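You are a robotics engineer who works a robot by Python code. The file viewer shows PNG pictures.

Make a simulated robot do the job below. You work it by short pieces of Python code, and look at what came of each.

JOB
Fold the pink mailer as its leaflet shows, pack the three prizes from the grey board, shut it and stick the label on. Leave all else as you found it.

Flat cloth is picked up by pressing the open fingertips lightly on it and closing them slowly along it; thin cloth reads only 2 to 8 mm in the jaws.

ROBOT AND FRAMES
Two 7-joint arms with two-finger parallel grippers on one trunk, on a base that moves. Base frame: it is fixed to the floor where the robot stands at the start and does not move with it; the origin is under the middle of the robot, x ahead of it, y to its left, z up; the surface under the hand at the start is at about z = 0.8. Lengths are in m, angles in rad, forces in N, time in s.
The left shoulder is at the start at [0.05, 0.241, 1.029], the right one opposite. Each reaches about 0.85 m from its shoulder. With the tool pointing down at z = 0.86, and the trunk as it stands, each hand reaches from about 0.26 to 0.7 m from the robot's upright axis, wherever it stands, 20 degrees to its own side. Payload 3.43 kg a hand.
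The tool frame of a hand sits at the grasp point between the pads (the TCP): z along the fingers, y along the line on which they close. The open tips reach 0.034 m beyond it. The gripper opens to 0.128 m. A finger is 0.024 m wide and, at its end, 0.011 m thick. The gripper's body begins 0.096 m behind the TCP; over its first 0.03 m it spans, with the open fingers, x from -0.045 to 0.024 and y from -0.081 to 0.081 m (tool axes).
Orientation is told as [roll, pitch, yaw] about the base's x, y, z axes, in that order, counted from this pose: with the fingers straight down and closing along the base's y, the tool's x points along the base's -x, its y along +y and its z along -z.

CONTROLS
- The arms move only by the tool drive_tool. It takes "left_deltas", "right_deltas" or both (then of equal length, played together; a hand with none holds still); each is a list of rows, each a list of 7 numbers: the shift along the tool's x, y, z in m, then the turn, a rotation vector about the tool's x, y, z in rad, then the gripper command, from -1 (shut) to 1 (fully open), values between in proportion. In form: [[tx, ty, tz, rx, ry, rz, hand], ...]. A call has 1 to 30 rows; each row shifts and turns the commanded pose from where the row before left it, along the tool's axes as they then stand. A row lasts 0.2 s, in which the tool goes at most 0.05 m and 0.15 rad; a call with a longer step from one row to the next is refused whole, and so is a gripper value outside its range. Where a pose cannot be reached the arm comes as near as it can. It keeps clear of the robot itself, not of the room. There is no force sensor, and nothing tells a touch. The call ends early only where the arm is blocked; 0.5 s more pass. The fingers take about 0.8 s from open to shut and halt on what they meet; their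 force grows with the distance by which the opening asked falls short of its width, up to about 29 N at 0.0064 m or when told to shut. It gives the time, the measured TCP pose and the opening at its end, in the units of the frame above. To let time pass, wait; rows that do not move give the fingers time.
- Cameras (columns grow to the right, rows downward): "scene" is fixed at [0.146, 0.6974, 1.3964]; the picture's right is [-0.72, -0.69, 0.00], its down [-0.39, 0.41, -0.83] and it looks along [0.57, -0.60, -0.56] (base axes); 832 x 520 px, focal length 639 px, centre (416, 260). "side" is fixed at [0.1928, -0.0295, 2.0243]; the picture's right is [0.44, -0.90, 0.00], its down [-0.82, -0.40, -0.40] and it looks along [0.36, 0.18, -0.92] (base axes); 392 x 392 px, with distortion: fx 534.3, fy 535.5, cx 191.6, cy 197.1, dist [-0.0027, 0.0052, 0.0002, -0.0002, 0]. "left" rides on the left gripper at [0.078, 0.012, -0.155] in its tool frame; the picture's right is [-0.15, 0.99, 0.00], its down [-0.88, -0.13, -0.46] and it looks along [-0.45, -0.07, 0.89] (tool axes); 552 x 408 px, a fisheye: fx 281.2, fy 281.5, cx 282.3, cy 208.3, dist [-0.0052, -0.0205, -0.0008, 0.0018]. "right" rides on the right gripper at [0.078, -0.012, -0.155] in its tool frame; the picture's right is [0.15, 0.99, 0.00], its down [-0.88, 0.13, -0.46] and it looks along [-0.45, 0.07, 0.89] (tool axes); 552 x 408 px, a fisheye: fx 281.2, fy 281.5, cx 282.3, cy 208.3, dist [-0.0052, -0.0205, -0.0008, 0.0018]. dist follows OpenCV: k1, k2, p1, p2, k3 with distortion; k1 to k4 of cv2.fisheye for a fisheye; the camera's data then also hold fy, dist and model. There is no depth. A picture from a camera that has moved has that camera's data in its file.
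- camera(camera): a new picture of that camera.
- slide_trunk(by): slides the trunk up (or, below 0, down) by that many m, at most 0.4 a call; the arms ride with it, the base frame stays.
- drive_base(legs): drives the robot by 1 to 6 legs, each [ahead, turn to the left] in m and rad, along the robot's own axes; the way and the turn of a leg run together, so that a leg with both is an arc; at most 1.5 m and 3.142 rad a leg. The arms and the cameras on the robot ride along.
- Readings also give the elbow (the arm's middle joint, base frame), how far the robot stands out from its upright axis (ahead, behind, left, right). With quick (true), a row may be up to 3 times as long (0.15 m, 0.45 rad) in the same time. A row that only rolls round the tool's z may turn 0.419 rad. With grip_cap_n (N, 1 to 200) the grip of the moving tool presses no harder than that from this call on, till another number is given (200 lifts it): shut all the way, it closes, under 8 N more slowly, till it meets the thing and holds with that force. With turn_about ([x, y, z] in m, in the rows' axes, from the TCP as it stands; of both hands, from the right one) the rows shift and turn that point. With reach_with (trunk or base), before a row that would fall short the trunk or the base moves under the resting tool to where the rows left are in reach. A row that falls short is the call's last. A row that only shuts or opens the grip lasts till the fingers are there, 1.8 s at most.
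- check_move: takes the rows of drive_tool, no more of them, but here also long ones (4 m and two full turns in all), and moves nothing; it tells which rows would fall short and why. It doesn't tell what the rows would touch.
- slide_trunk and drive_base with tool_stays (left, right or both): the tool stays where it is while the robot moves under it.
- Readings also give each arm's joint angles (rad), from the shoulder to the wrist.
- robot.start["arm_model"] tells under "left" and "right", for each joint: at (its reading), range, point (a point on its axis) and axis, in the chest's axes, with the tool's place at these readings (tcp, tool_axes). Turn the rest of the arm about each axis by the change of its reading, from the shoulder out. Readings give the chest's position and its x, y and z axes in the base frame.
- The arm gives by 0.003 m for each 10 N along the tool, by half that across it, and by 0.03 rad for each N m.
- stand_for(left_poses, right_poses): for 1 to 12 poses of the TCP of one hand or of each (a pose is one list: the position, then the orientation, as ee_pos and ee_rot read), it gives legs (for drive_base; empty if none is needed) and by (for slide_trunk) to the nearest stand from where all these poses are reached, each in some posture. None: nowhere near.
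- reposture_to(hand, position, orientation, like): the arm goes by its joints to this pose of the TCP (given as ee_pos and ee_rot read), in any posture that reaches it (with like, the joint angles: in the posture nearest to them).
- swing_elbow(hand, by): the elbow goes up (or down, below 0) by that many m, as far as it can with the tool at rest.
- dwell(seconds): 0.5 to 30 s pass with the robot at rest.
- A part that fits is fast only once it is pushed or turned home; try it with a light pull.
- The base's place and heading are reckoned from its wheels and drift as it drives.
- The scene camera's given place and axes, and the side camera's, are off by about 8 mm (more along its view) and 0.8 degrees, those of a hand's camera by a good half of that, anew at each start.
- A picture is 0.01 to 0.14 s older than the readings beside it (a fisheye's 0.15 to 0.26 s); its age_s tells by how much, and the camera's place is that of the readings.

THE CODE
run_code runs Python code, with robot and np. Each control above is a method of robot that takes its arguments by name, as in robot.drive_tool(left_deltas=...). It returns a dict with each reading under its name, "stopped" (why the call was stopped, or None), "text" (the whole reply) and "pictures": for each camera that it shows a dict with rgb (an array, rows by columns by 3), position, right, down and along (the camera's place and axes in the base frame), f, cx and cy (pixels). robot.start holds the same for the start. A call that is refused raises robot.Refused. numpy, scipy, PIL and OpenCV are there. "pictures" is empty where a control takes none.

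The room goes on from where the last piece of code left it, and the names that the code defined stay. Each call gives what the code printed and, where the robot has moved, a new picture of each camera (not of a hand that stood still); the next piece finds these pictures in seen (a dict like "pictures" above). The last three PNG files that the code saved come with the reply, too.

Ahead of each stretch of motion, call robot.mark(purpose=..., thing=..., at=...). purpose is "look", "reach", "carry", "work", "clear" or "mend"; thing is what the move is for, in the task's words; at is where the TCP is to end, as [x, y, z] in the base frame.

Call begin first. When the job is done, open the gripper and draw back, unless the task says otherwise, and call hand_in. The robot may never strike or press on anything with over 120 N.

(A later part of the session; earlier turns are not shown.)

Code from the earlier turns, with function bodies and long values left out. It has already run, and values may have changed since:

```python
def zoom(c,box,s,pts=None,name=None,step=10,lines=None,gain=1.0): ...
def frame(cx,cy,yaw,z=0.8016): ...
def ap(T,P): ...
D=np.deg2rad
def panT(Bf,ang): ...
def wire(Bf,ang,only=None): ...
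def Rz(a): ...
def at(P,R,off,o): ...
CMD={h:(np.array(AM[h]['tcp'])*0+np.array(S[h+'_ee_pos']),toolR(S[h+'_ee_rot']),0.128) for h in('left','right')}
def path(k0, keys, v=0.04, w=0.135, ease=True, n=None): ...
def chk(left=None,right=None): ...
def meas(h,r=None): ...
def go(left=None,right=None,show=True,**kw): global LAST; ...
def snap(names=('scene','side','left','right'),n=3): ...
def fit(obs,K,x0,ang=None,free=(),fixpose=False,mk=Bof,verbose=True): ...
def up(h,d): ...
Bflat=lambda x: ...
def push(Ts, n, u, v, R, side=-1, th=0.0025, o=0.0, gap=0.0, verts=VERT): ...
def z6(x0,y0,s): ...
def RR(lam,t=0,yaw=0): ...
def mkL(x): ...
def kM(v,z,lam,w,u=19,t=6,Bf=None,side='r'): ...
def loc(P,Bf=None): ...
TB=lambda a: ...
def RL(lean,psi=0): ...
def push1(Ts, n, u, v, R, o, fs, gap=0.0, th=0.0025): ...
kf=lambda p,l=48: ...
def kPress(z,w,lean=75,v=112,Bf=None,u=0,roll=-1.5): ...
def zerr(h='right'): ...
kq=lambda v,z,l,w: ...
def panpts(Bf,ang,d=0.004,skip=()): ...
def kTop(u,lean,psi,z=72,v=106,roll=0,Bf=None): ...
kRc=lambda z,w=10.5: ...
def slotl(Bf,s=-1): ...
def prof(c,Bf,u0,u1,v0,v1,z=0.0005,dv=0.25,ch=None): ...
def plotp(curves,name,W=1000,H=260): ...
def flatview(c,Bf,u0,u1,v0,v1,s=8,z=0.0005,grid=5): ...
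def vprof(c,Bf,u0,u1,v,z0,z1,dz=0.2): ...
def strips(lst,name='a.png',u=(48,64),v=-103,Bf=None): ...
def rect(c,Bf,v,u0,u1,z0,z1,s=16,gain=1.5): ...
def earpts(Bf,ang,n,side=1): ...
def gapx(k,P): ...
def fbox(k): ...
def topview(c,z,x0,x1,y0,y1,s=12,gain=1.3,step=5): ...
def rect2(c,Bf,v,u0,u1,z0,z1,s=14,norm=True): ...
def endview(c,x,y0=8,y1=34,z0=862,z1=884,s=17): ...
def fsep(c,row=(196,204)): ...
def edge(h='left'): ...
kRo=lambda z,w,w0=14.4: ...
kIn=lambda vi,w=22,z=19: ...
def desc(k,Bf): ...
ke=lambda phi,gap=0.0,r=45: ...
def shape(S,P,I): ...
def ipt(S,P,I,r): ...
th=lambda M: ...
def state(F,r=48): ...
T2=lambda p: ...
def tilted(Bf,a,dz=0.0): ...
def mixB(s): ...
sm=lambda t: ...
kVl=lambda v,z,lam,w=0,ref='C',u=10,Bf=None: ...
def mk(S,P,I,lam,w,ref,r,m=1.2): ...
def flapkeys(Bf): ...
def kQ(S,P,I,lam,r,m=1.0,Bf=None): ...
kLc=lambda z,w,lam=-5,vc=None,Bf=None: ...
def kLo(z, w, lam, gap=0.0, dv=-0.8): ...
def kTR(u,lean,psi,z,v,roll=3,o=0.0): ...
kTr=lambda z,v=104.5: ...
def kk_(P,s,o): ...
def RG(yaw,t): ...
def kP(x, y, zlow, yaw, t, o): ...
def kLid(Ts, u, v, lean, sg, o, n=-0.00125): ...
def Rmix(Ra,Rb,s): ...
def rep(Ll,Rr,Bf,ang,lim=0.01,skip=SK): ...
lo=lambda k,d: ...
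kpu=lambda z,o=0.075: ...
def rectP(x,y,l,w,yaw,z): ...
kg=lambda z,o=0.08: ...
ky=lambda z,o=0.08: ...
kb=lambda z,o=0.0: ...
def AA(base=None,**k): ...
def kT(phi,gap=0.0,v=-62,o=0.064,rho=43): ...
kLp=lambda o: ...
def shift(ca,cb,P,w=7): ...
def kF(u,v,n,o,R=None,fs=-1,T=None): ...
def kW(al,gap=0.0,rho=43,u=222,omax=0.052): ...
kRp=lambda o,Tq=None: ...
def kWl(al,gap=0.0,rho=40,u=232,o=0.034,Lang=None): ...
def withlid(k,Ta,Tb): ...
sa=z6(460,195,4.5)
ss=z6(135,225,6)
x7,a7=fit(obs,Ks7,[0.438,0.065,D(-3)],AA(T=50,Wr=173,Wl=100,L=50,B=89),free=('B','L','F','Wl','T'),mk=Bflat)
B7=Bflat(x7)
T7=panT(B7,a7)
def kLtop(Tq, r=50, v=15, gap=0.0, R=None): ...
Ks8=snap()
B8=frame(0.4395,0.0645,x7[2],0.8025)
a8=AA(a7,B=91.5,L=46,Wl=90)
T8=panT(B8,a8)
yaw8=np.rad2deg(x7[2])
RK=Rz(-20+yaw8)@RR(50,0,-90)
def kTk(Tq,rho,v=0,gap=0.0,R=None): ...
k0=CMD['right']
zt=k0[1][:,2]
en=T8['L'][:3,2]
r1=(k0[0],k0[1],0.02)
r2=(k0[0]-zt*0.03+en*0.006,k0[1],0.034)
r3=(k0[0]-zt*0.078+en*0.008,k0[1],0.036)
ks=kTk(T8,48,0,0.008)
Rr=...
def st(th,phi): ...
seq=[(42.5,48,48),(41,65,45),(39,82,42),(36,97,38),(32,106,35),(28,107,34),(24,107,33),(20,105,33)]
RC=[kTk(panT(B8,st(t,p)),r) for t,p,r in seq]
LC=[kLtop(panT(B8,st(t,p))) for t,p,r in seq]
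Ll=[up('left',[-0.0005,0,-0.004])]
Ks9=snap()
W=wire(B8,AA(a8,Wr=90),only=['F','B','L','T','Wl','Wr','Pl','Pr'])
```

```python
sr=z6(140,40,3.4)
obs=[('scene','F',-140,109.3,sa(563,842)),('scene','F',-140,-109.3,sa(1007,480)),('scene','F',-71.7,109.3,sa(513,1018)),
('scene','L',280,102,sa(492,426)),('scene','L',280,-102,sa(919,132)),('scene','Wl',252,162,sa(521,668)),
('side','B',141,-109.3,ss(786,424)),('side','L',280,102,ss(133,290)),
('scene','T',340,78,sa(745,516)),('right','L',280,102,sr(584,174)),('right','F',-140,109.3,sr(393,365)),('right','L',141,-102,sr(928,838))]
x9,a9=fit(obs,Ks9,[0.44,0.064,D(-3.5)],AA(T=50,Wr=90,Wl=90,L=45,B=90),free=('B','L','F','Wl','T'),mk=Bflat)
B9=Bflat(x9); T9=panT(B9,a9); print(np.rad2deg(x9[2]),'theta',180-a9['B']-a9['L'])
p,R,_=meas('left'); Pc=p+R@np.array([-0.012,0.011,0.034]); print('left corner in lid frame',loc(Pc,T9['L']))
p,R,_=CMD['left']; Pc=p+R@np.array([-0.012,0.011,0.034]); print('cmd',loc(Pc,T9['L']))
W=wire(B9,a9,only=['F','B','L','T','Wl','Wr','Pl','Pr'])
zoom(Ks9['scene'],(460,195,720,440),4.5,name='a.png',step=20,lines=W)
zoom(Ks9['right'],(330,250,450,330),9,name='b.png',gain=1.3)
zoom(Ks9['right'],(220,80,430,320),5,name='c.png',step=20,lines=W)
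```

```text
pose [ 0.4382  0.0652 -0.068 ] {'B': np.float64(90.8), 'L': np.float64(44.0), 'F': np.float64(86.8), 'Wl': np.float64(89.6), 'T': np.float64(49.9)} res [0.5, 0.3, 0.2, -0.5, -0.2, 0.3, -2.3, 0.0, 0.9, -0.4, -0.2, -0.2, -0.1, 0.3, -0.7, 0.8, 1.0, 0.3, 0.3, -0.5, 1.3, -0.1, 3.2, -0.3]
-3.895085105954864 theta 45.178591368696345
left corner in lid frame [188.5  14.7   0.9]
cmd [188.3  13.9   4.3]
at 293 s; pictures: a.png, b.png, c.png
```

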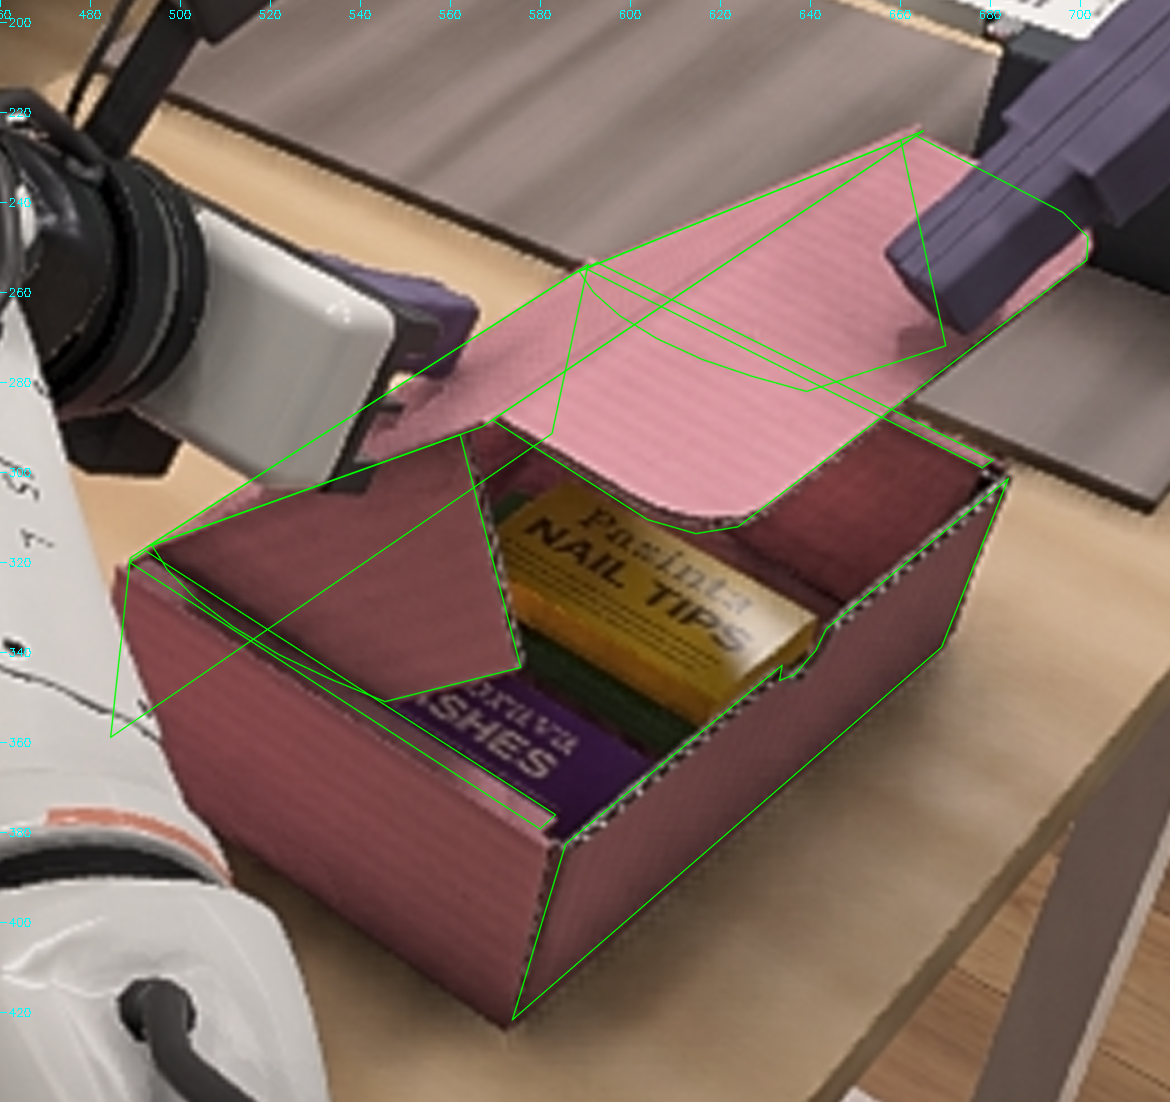

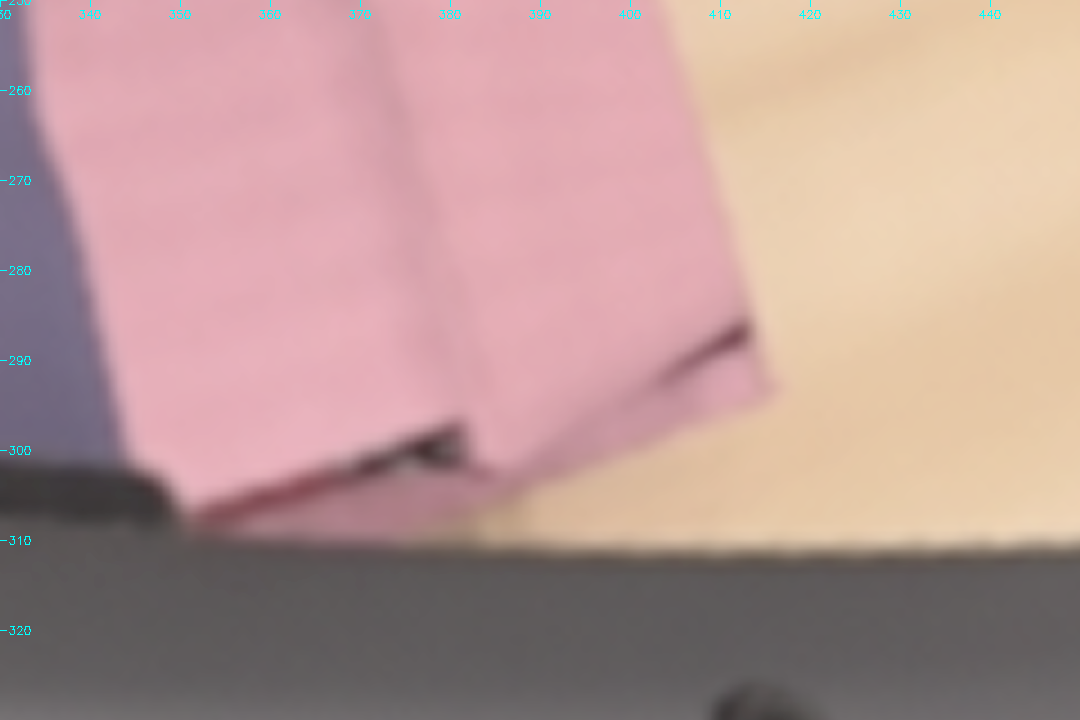

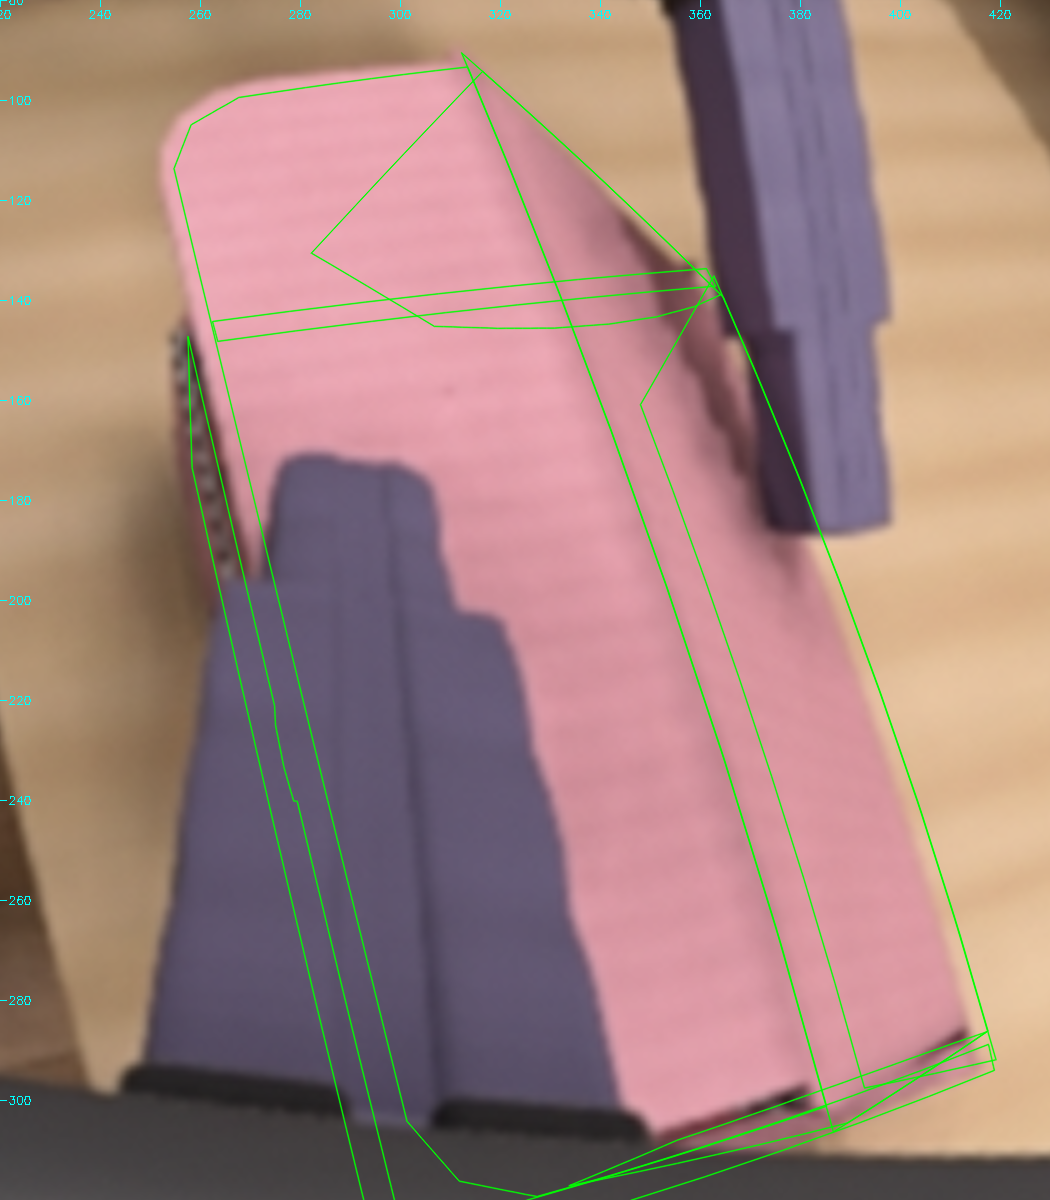

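```python
def st(th,phi): return AA(a9,L=180-a9['B']-th,T=phi,Wr=90,Wl=90)
def kLt(th,extra=0.0,Bf=None):
    Tq=panT(B9 if Bf is None else Bf,st(th,100)); P=ap(Tq['L'],np.array([[188.3,13.9,4.3+extra]])/1000)[0]
    return at(P,CMD['left'][1],[-0.012,0.011,0.034],0.0)
seq=[(45,50,51,0.001),(44.5,59,49,-0.002),(43.7,69,47,-0.0025),(42.5,79,44.5,-0.003),(41,89,42,-0.0035),(39,97,39.5,-0.004),(36.5,103,37,-0.0045),(33.5,106,35,-0.0045),(31,107,34,-0.0045),(30,107,34,-0.0045)]
RC=[kTk(panT(B9,st(t,p)),r,4,g) for t,p,r,g in seq]; LC=[kLt(t,(45-t)/15) for t,p,r,g in seq]
print((RC[0][0]-CMD['right'][0])*1000,(LC[0][0]-CMD['left'][0])*1000)
robot.mark(purpose='work',thing='tuck flap and lid of the pink mailer (tuck in)',at=RC[-1][0].round(4).tolist())
go(LC,RC)
Kt0=snap()
W=wire(B9,st(30,107),only=['F','B','L','T','Wl','Pl','Pr'])
zoom(Kt0['scene'],(460,195,720,440),4.5,name='a.png',step=20,lines=W)
zoom(Kt0['right'],(180,70,440,320),4.5,name='c.png',step=20,lines=W)
zoom(Kt0['side'],(135,225,305,370),6,name='b.png',lines=W)
```

```text
[  1.93914986  11.0417306  -10.75026106] [-0.09034586  0.00131438 -0.12320495]
>> ["left joints allow a turn about the tool's z of: [1.92, -4.712]", "right joints allow a turn about the tool's z of: [2.967, -5.061]"]
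left pos [0.4803 0.1008 0.9235] err mm [1.6 0.8 5.3] rot err deg [-0.35 -0.23  0.11] open 0.0 q [ 1.59  0.95 -1.57  1.64 -0.61  1.04 -1.22]
right pos [0.3601 0.0519 0.928 ] err mm [-3.   2.1 -3.8] rot err deg [-0.21  0.05  0.34] open 0.0003 q [ 1.84  0.66 -1.64  2.34 -1.9   0.77  0.76]
t 295.7 stopped None chest [-0.0017, -0.0006, 1.0325] base [-0.0007, -0.0022, -0.001]
at 296 s; pictures: scene, right, left, side, a.png, c.png, b.png
```

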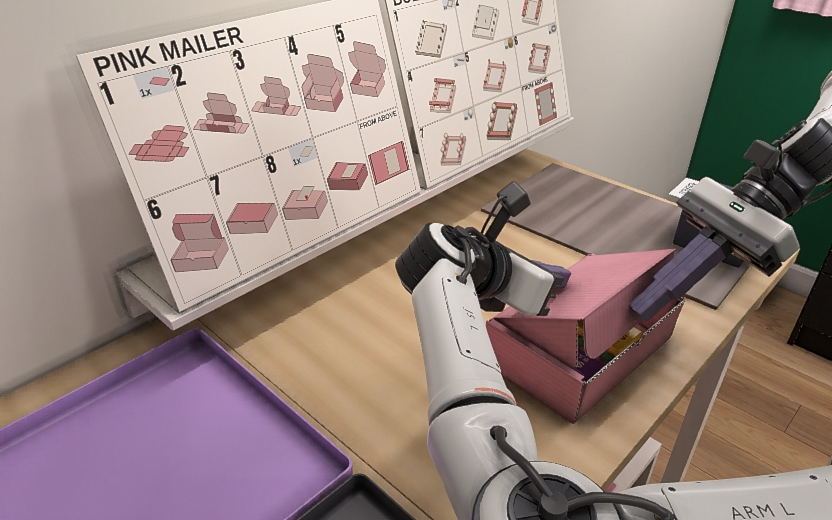

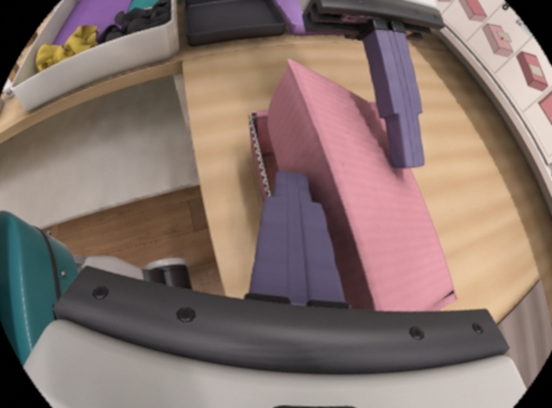

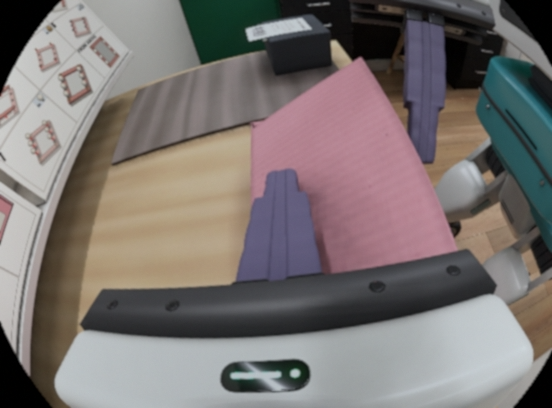

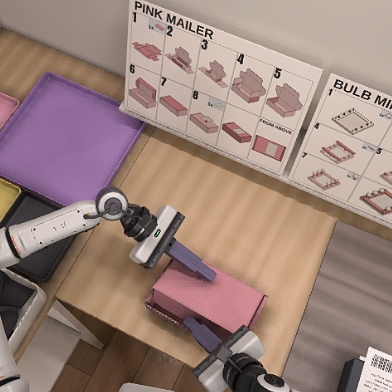

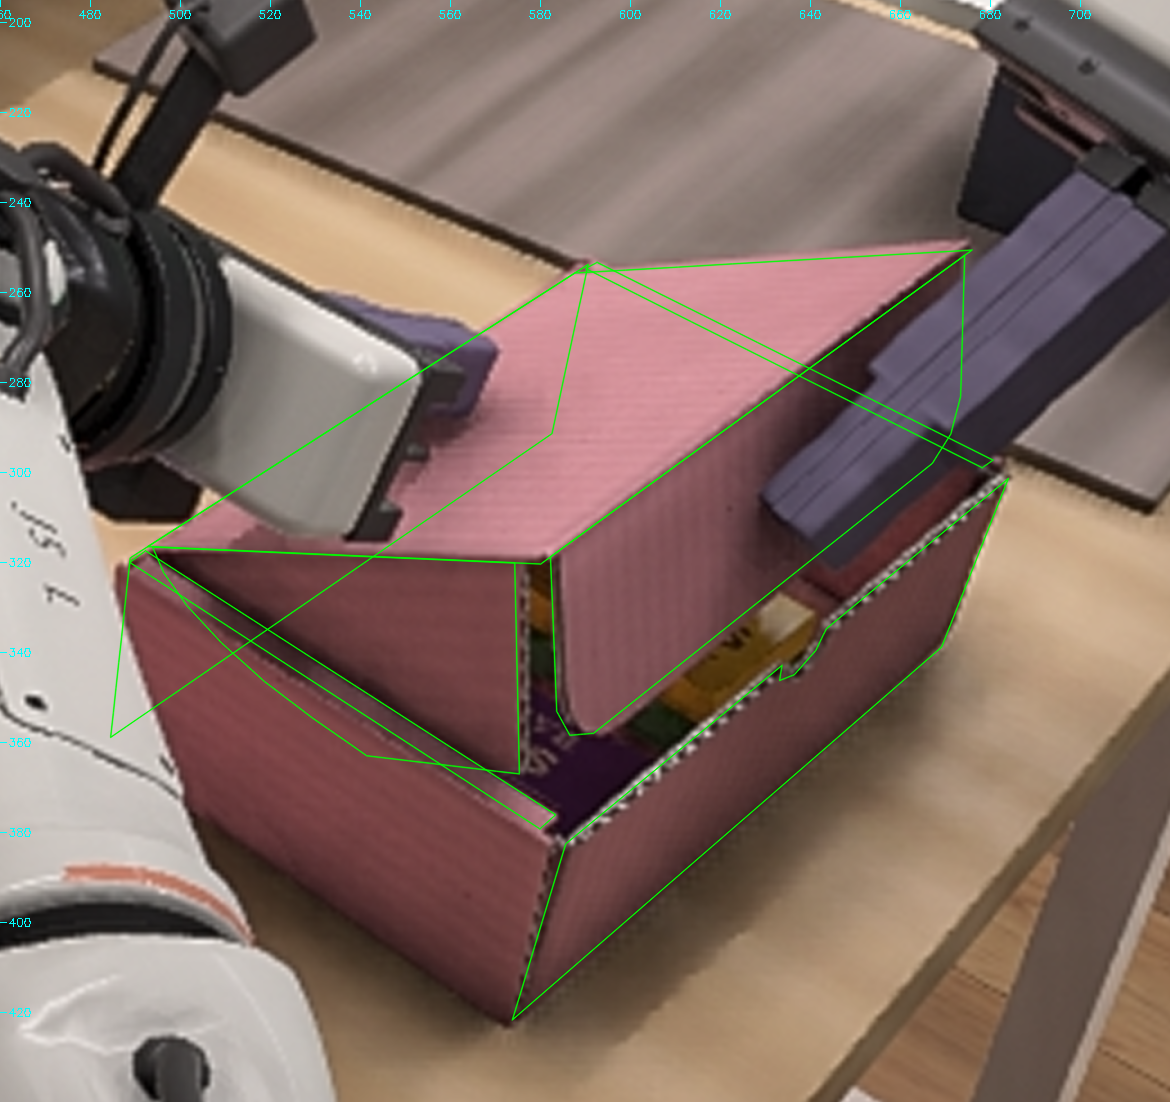

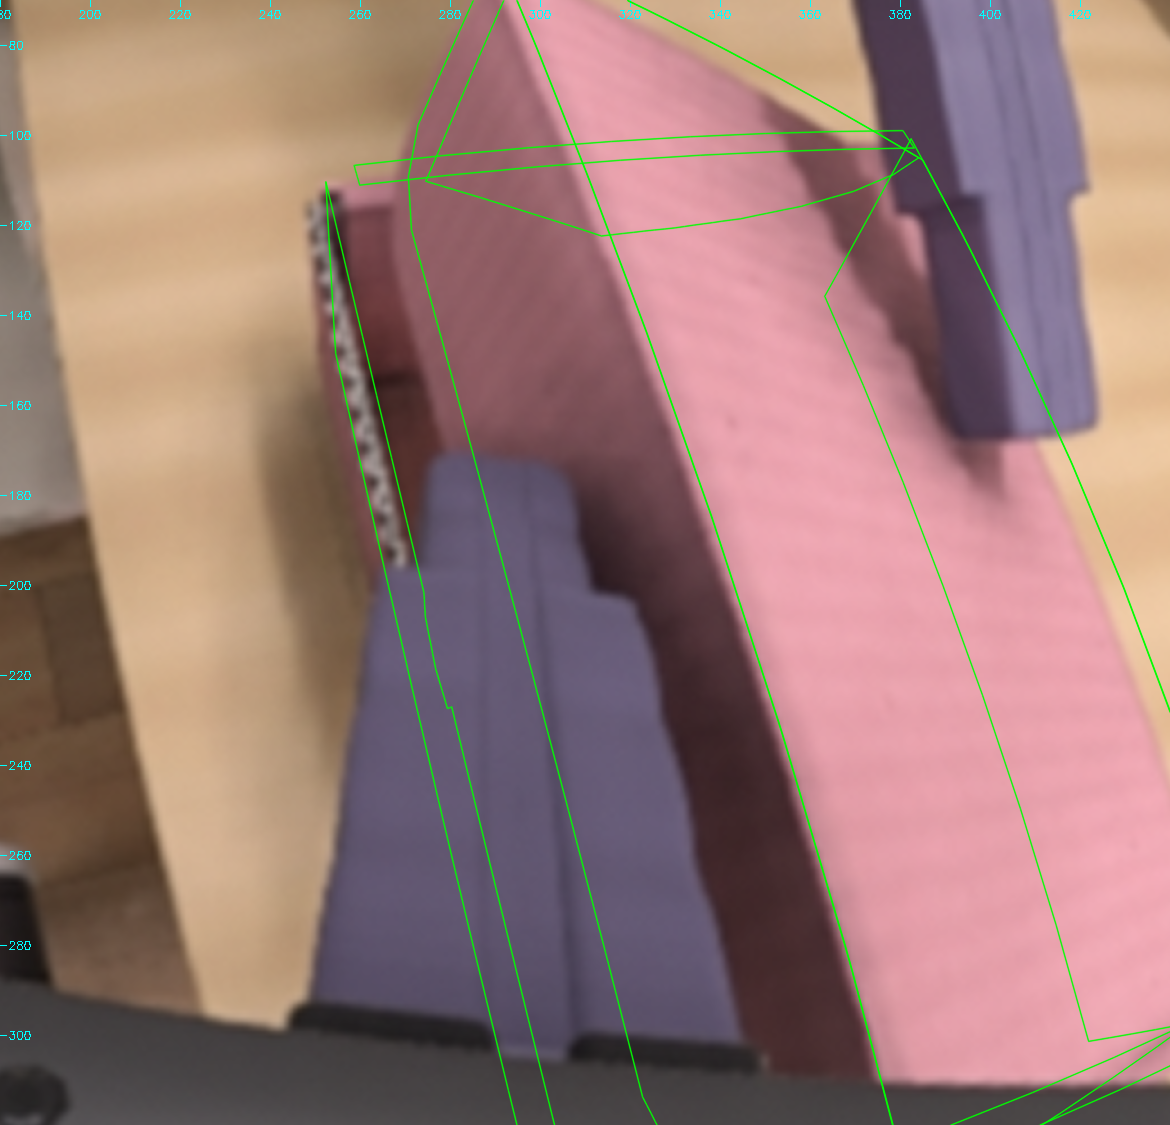

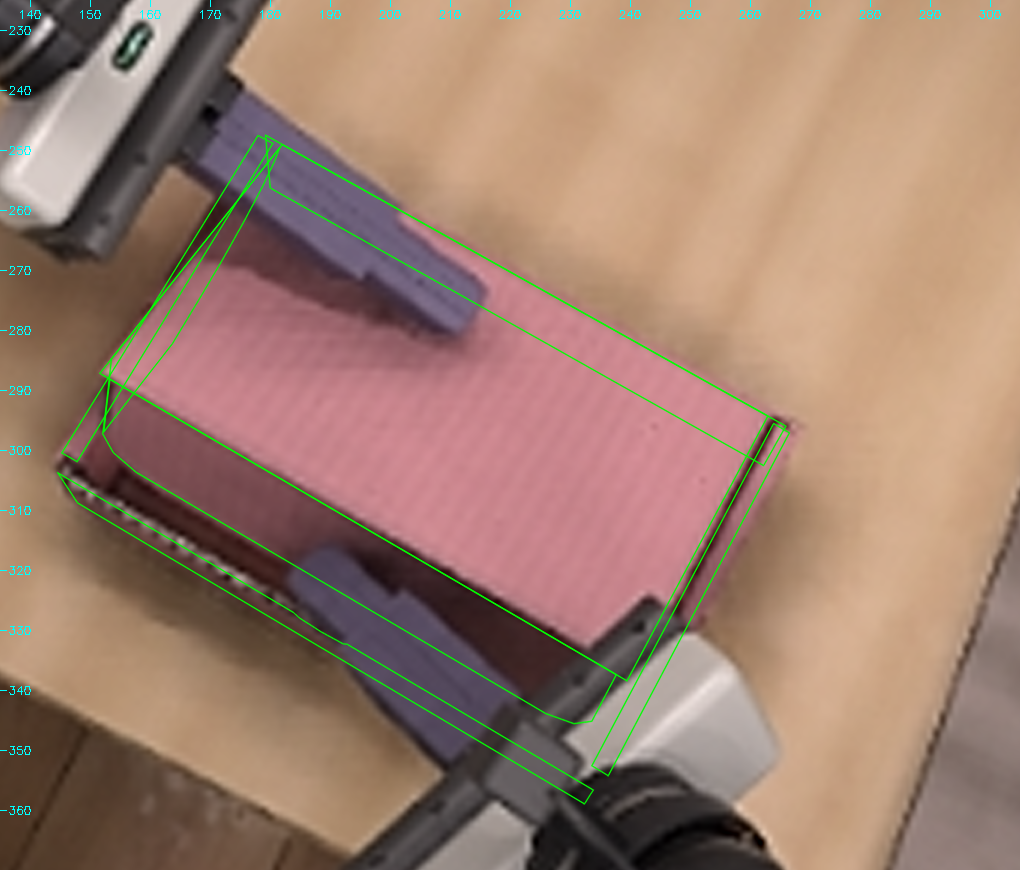

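```python
seq=[(27.5,106.5,33,-0.0045),(24.5,106,32,-0.0045),(21.5,105,31,-0.0045),(19.5,104,30,-0.0045)]
RC=[kTk(panT(B9,st(t,p)),r,4,g) for t,p,r,g in seq]; LC=[kLt(t,1.0) for t,p,r,g in seq]
kx=(RC[-1][0]+np.array([-0.009,0,0.004]),RK,0.0); kx2=(RC[-1][0]+np.array([-0.018,-0.006,0.014]),RK,0.0)
RC+=[kx,kx2]; LC+=[kLt(19.5,0.0),kLt(17,-0.5)]
rep(LC,RC,B9,st(19.5,104),0.01)
robot.mark(purpose='work',thing='tuck flap and lid of the pink mailer (tuck in)',at=RC[-1][0].round(4).tolist())
go(LC,RC)
Kt1=snap()
W=wire(B9,st(17,98),only=['F','B','L','T','Wl','Pl','Pr'])
zoom(Kt1['scene'],(460,195,720,440),4.5,name='a.png',step=20,lines=W)
zoom(Kt1['right'],(180,70,480,320),4,name='c.png',step=20)
zoom(Kt1['side'],(135,225,305,370),6,name='b.png')
```

```text
0 [0.478 0.1   0.916] 0 [0.361 0.05  0.927] 0 L: f+/L:1 f-/L:5 | R: f+/L:0 f+/T:0 f-/L:5 f-/T:4
1 [0.477 0.1   0.914] 0 [0.359 0.05  0.921] 0 L: f+/L:0 f-/L:3 | R: f+/L:1 f+/T:0 f-/L:10 f-/T:5
2 [0.476 0.1   0.912] 0 [0.357 0.05  0.915] 0 L: f+/L:0 f-/L:0 | R: f+/L:4 f+/T:0 f-/T:7
3 [0.476 0.1   0.91 ] 0 [0.356 0.05  0.911] 0 L: f+/L:0 f-/L:0 | R: f+/L:4 f+/T:0 f-/T:8
4 [0.476 0.1   0.911] 0 [0.347 0.05  0.915] 0 L: f+/L:0 f-/L:0 | R: f+/T:7
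5 [0.476 0.1   0.909] 0 [0.338 0.044 0.925] 0 L: f+/L:0 f-/L:0 | R: 
>> ["left joints allow a turn about the tool's z of: [1.92, -4.712]", "right joints allow a turn about the tool's z of: [2.793, -5.061]"]
left pos [0.4769 0.1009 0.9149] err mm [0.9 0.7 5.5] rot err deg [-0.46 -0.17  0.06] open 0.0 q [ 1.57  0.95 -1.57  1.65 -0.61  1.03 -1.23]
right pos [0.3386 0.0467 0.9229] err mm [ 0.9  2.4 -2.2] rot err deg [-0.4  -0.11  0.08] open 0.0003 q [ 1.84  0.67 -1.64  2.42 -1.98  0.8   0.86]
t 297.4 stopped None chest [-0.0009, -0.0005, 1.0319] base [-0.0007, -0.0022, -0.001]
at 297 s; pictures: scene, right, left, side, a.png, c.png, b.png
```

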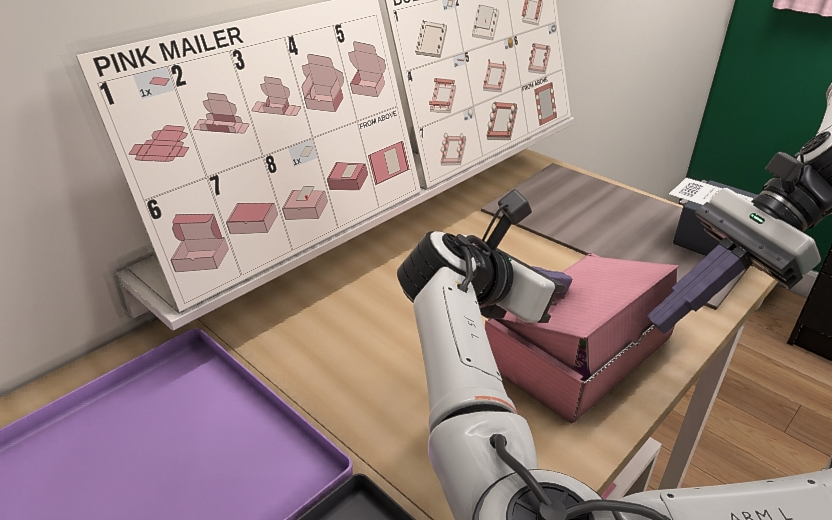

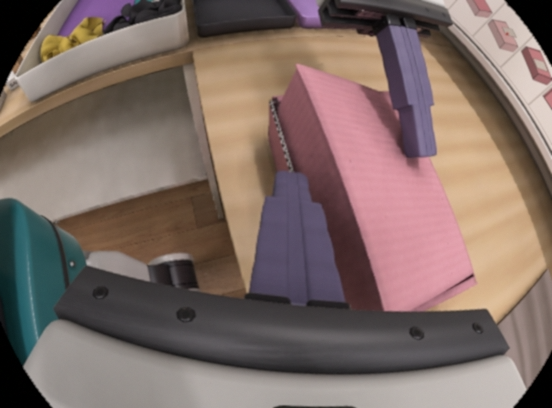

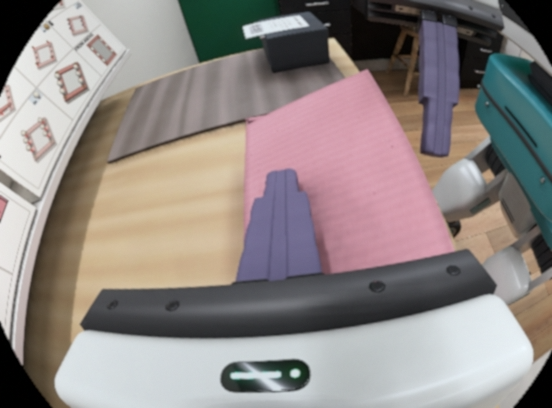

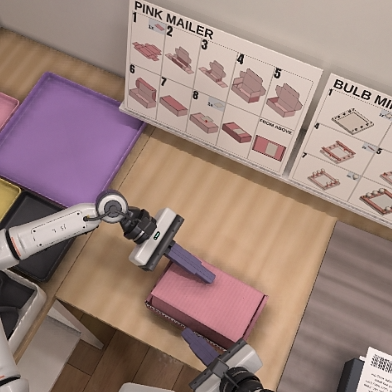

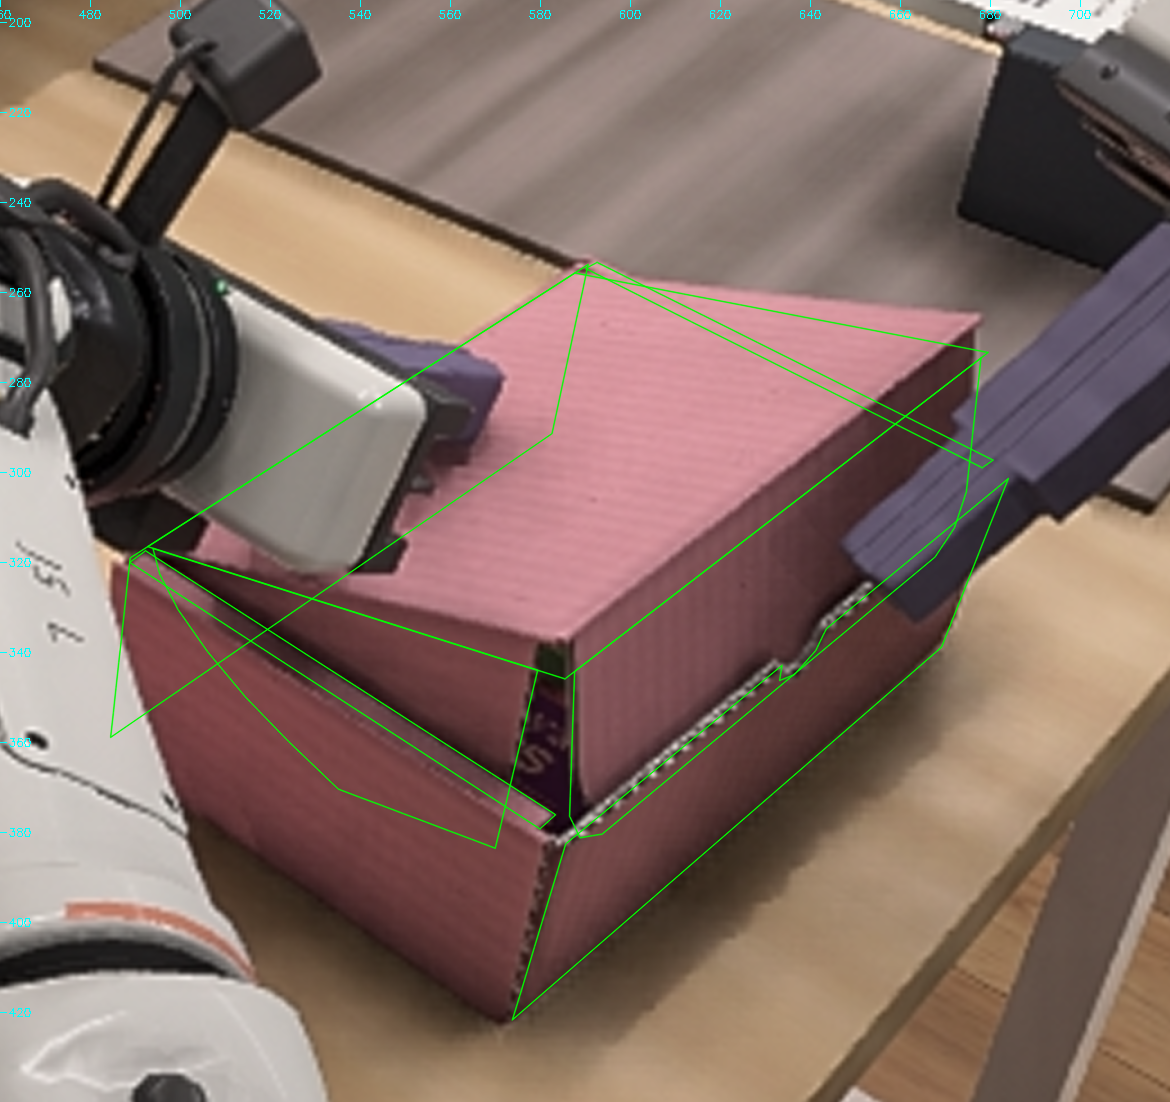

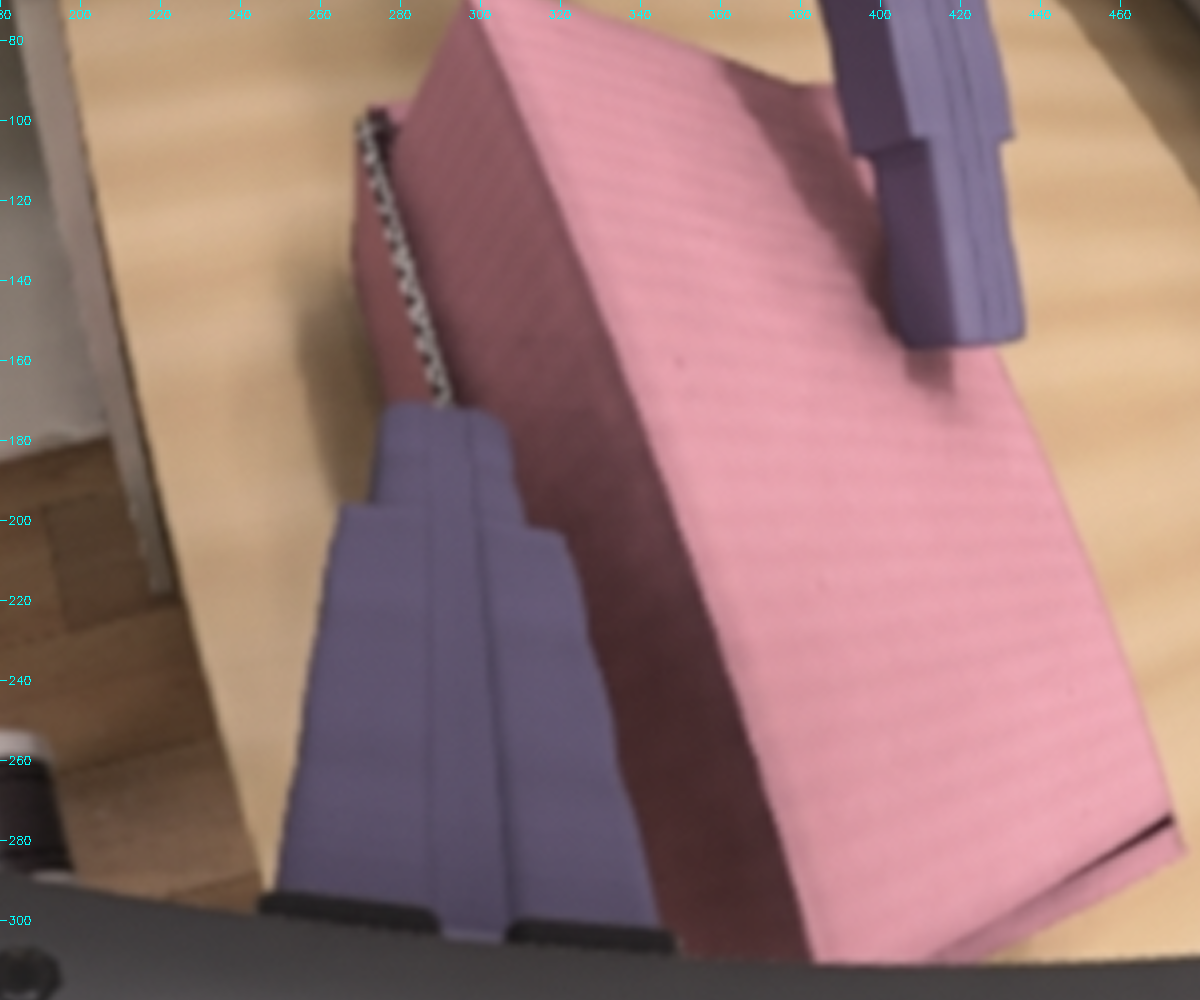

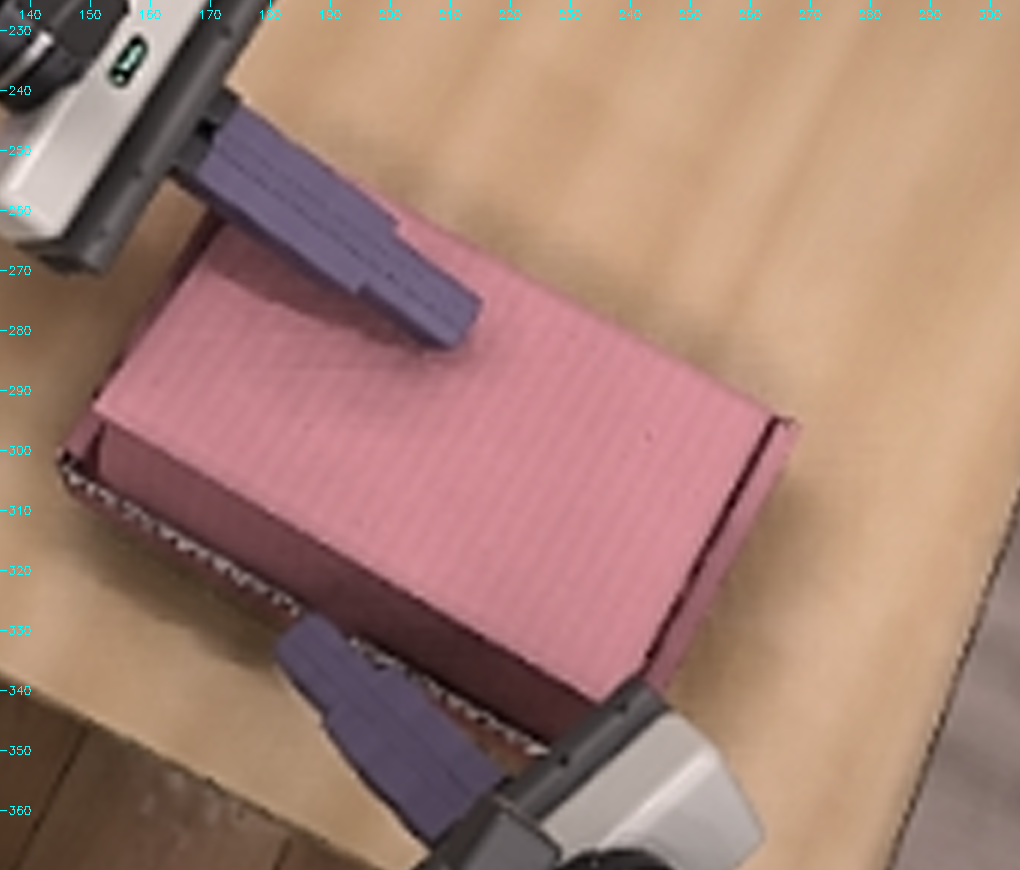

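```python
def kLr(th,gap=0.0,r=113): return push(panT(B9,st(th,95)),'L',141+r,0,RK,-1,0.002,0.0,gap)
k0=CMD['right']
Ra=path(k0,[(k0[0]+np.array([0.006,0,0.035]),RK,0.0),(kLr(21,0.016)[0]+np.array([-0.015,0,0.002]),RK,0.0),kLr(21,0.008)],v=0.025)
Rb=[kLr(t,g) for t,g in((20,0.0),(17,-0.003),(13,-0.003),(9,-0.003),(5,-0.003),(2,-0.003),(0,-0.003),(-0.7,-0.003))]
rep(None,Ra,B9,st(21,100),0.012)
r=chk(None,Ra+Rb)
if 'every row is in reach' in r['text']:
    robot.mark(purpose='work',thing='lid of the pink mailer (press shut)',at=Rb[-1][0].round(4).tolist())
    go(None,Ra+Rb)
    Kt2=snap()
    W=wire(B9,st(0,87),only=['F','B','L','Pl','Pr'])
    zoom(Kt2['scene'],(460,215,720,440),4.5,name='a.png',step=20,lines=W)
    zoom(Kt2['right'],(140,40,480,320),3.6,name='c.png',step=20)
    zoom(Kt2['left'],(200,70,500,290),4,name='b.png',step=20)
```

```text
0 [0.476 0.1   0.909] 0 [0.339 0.044 0.944] 0 L: f+/L:0 f-/L:0 | R: 
1 [0.476 0.1   0.909] 0 [0.345 0.044 0.961] 0 L: f+/L:0 f-/L:0 | R: 
2 [0.476 0.1   0.909] 0 [0.369 0.043 0.964] 0 L: f+/L:0 f-/L:0 | R: f+/L:12 f+/T:12
3 [0.476 0.1   0.909] 0 [0.394 0.043 0.963] 0 L: f+/L:0 f-/L:0 | R: 
4 [0.476 0.1   0.909] 0 [0.401 0.043 0.956] 0 L: f+/L:0 f-/L:0 | R: f-/L:10
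13 rows: every row is in reach
>> ["right joints allow a turn about the tool's z of: [3.142, -4.887]"]
left pos [0.4759 0.1001 0.9091] err mm [-0.1 -0.1 -0.3] rot err deg [-0.05 -0.05 -0.19] open 0.0 q [ 1.57  0.95 -1.58  1.65 -0.62  1.02 -1.23]
right pos [0.3861 0.0439 0.8989] err mm [ 0.5 -0.3 -1.7] rot err deg [-0.03 -0.27  0.36] open 0.0003 q [ 1.76  0.68 -1.7   2.28 -1.97  0.71  0.68]
t 300.2 stopped None chest [0.0003, -0.0005, 1.0318] base [-0.0007, -0.0022, -0.001]
at 300 s; pictures: scene, right, left, side, a.png, c.png, b.png
```

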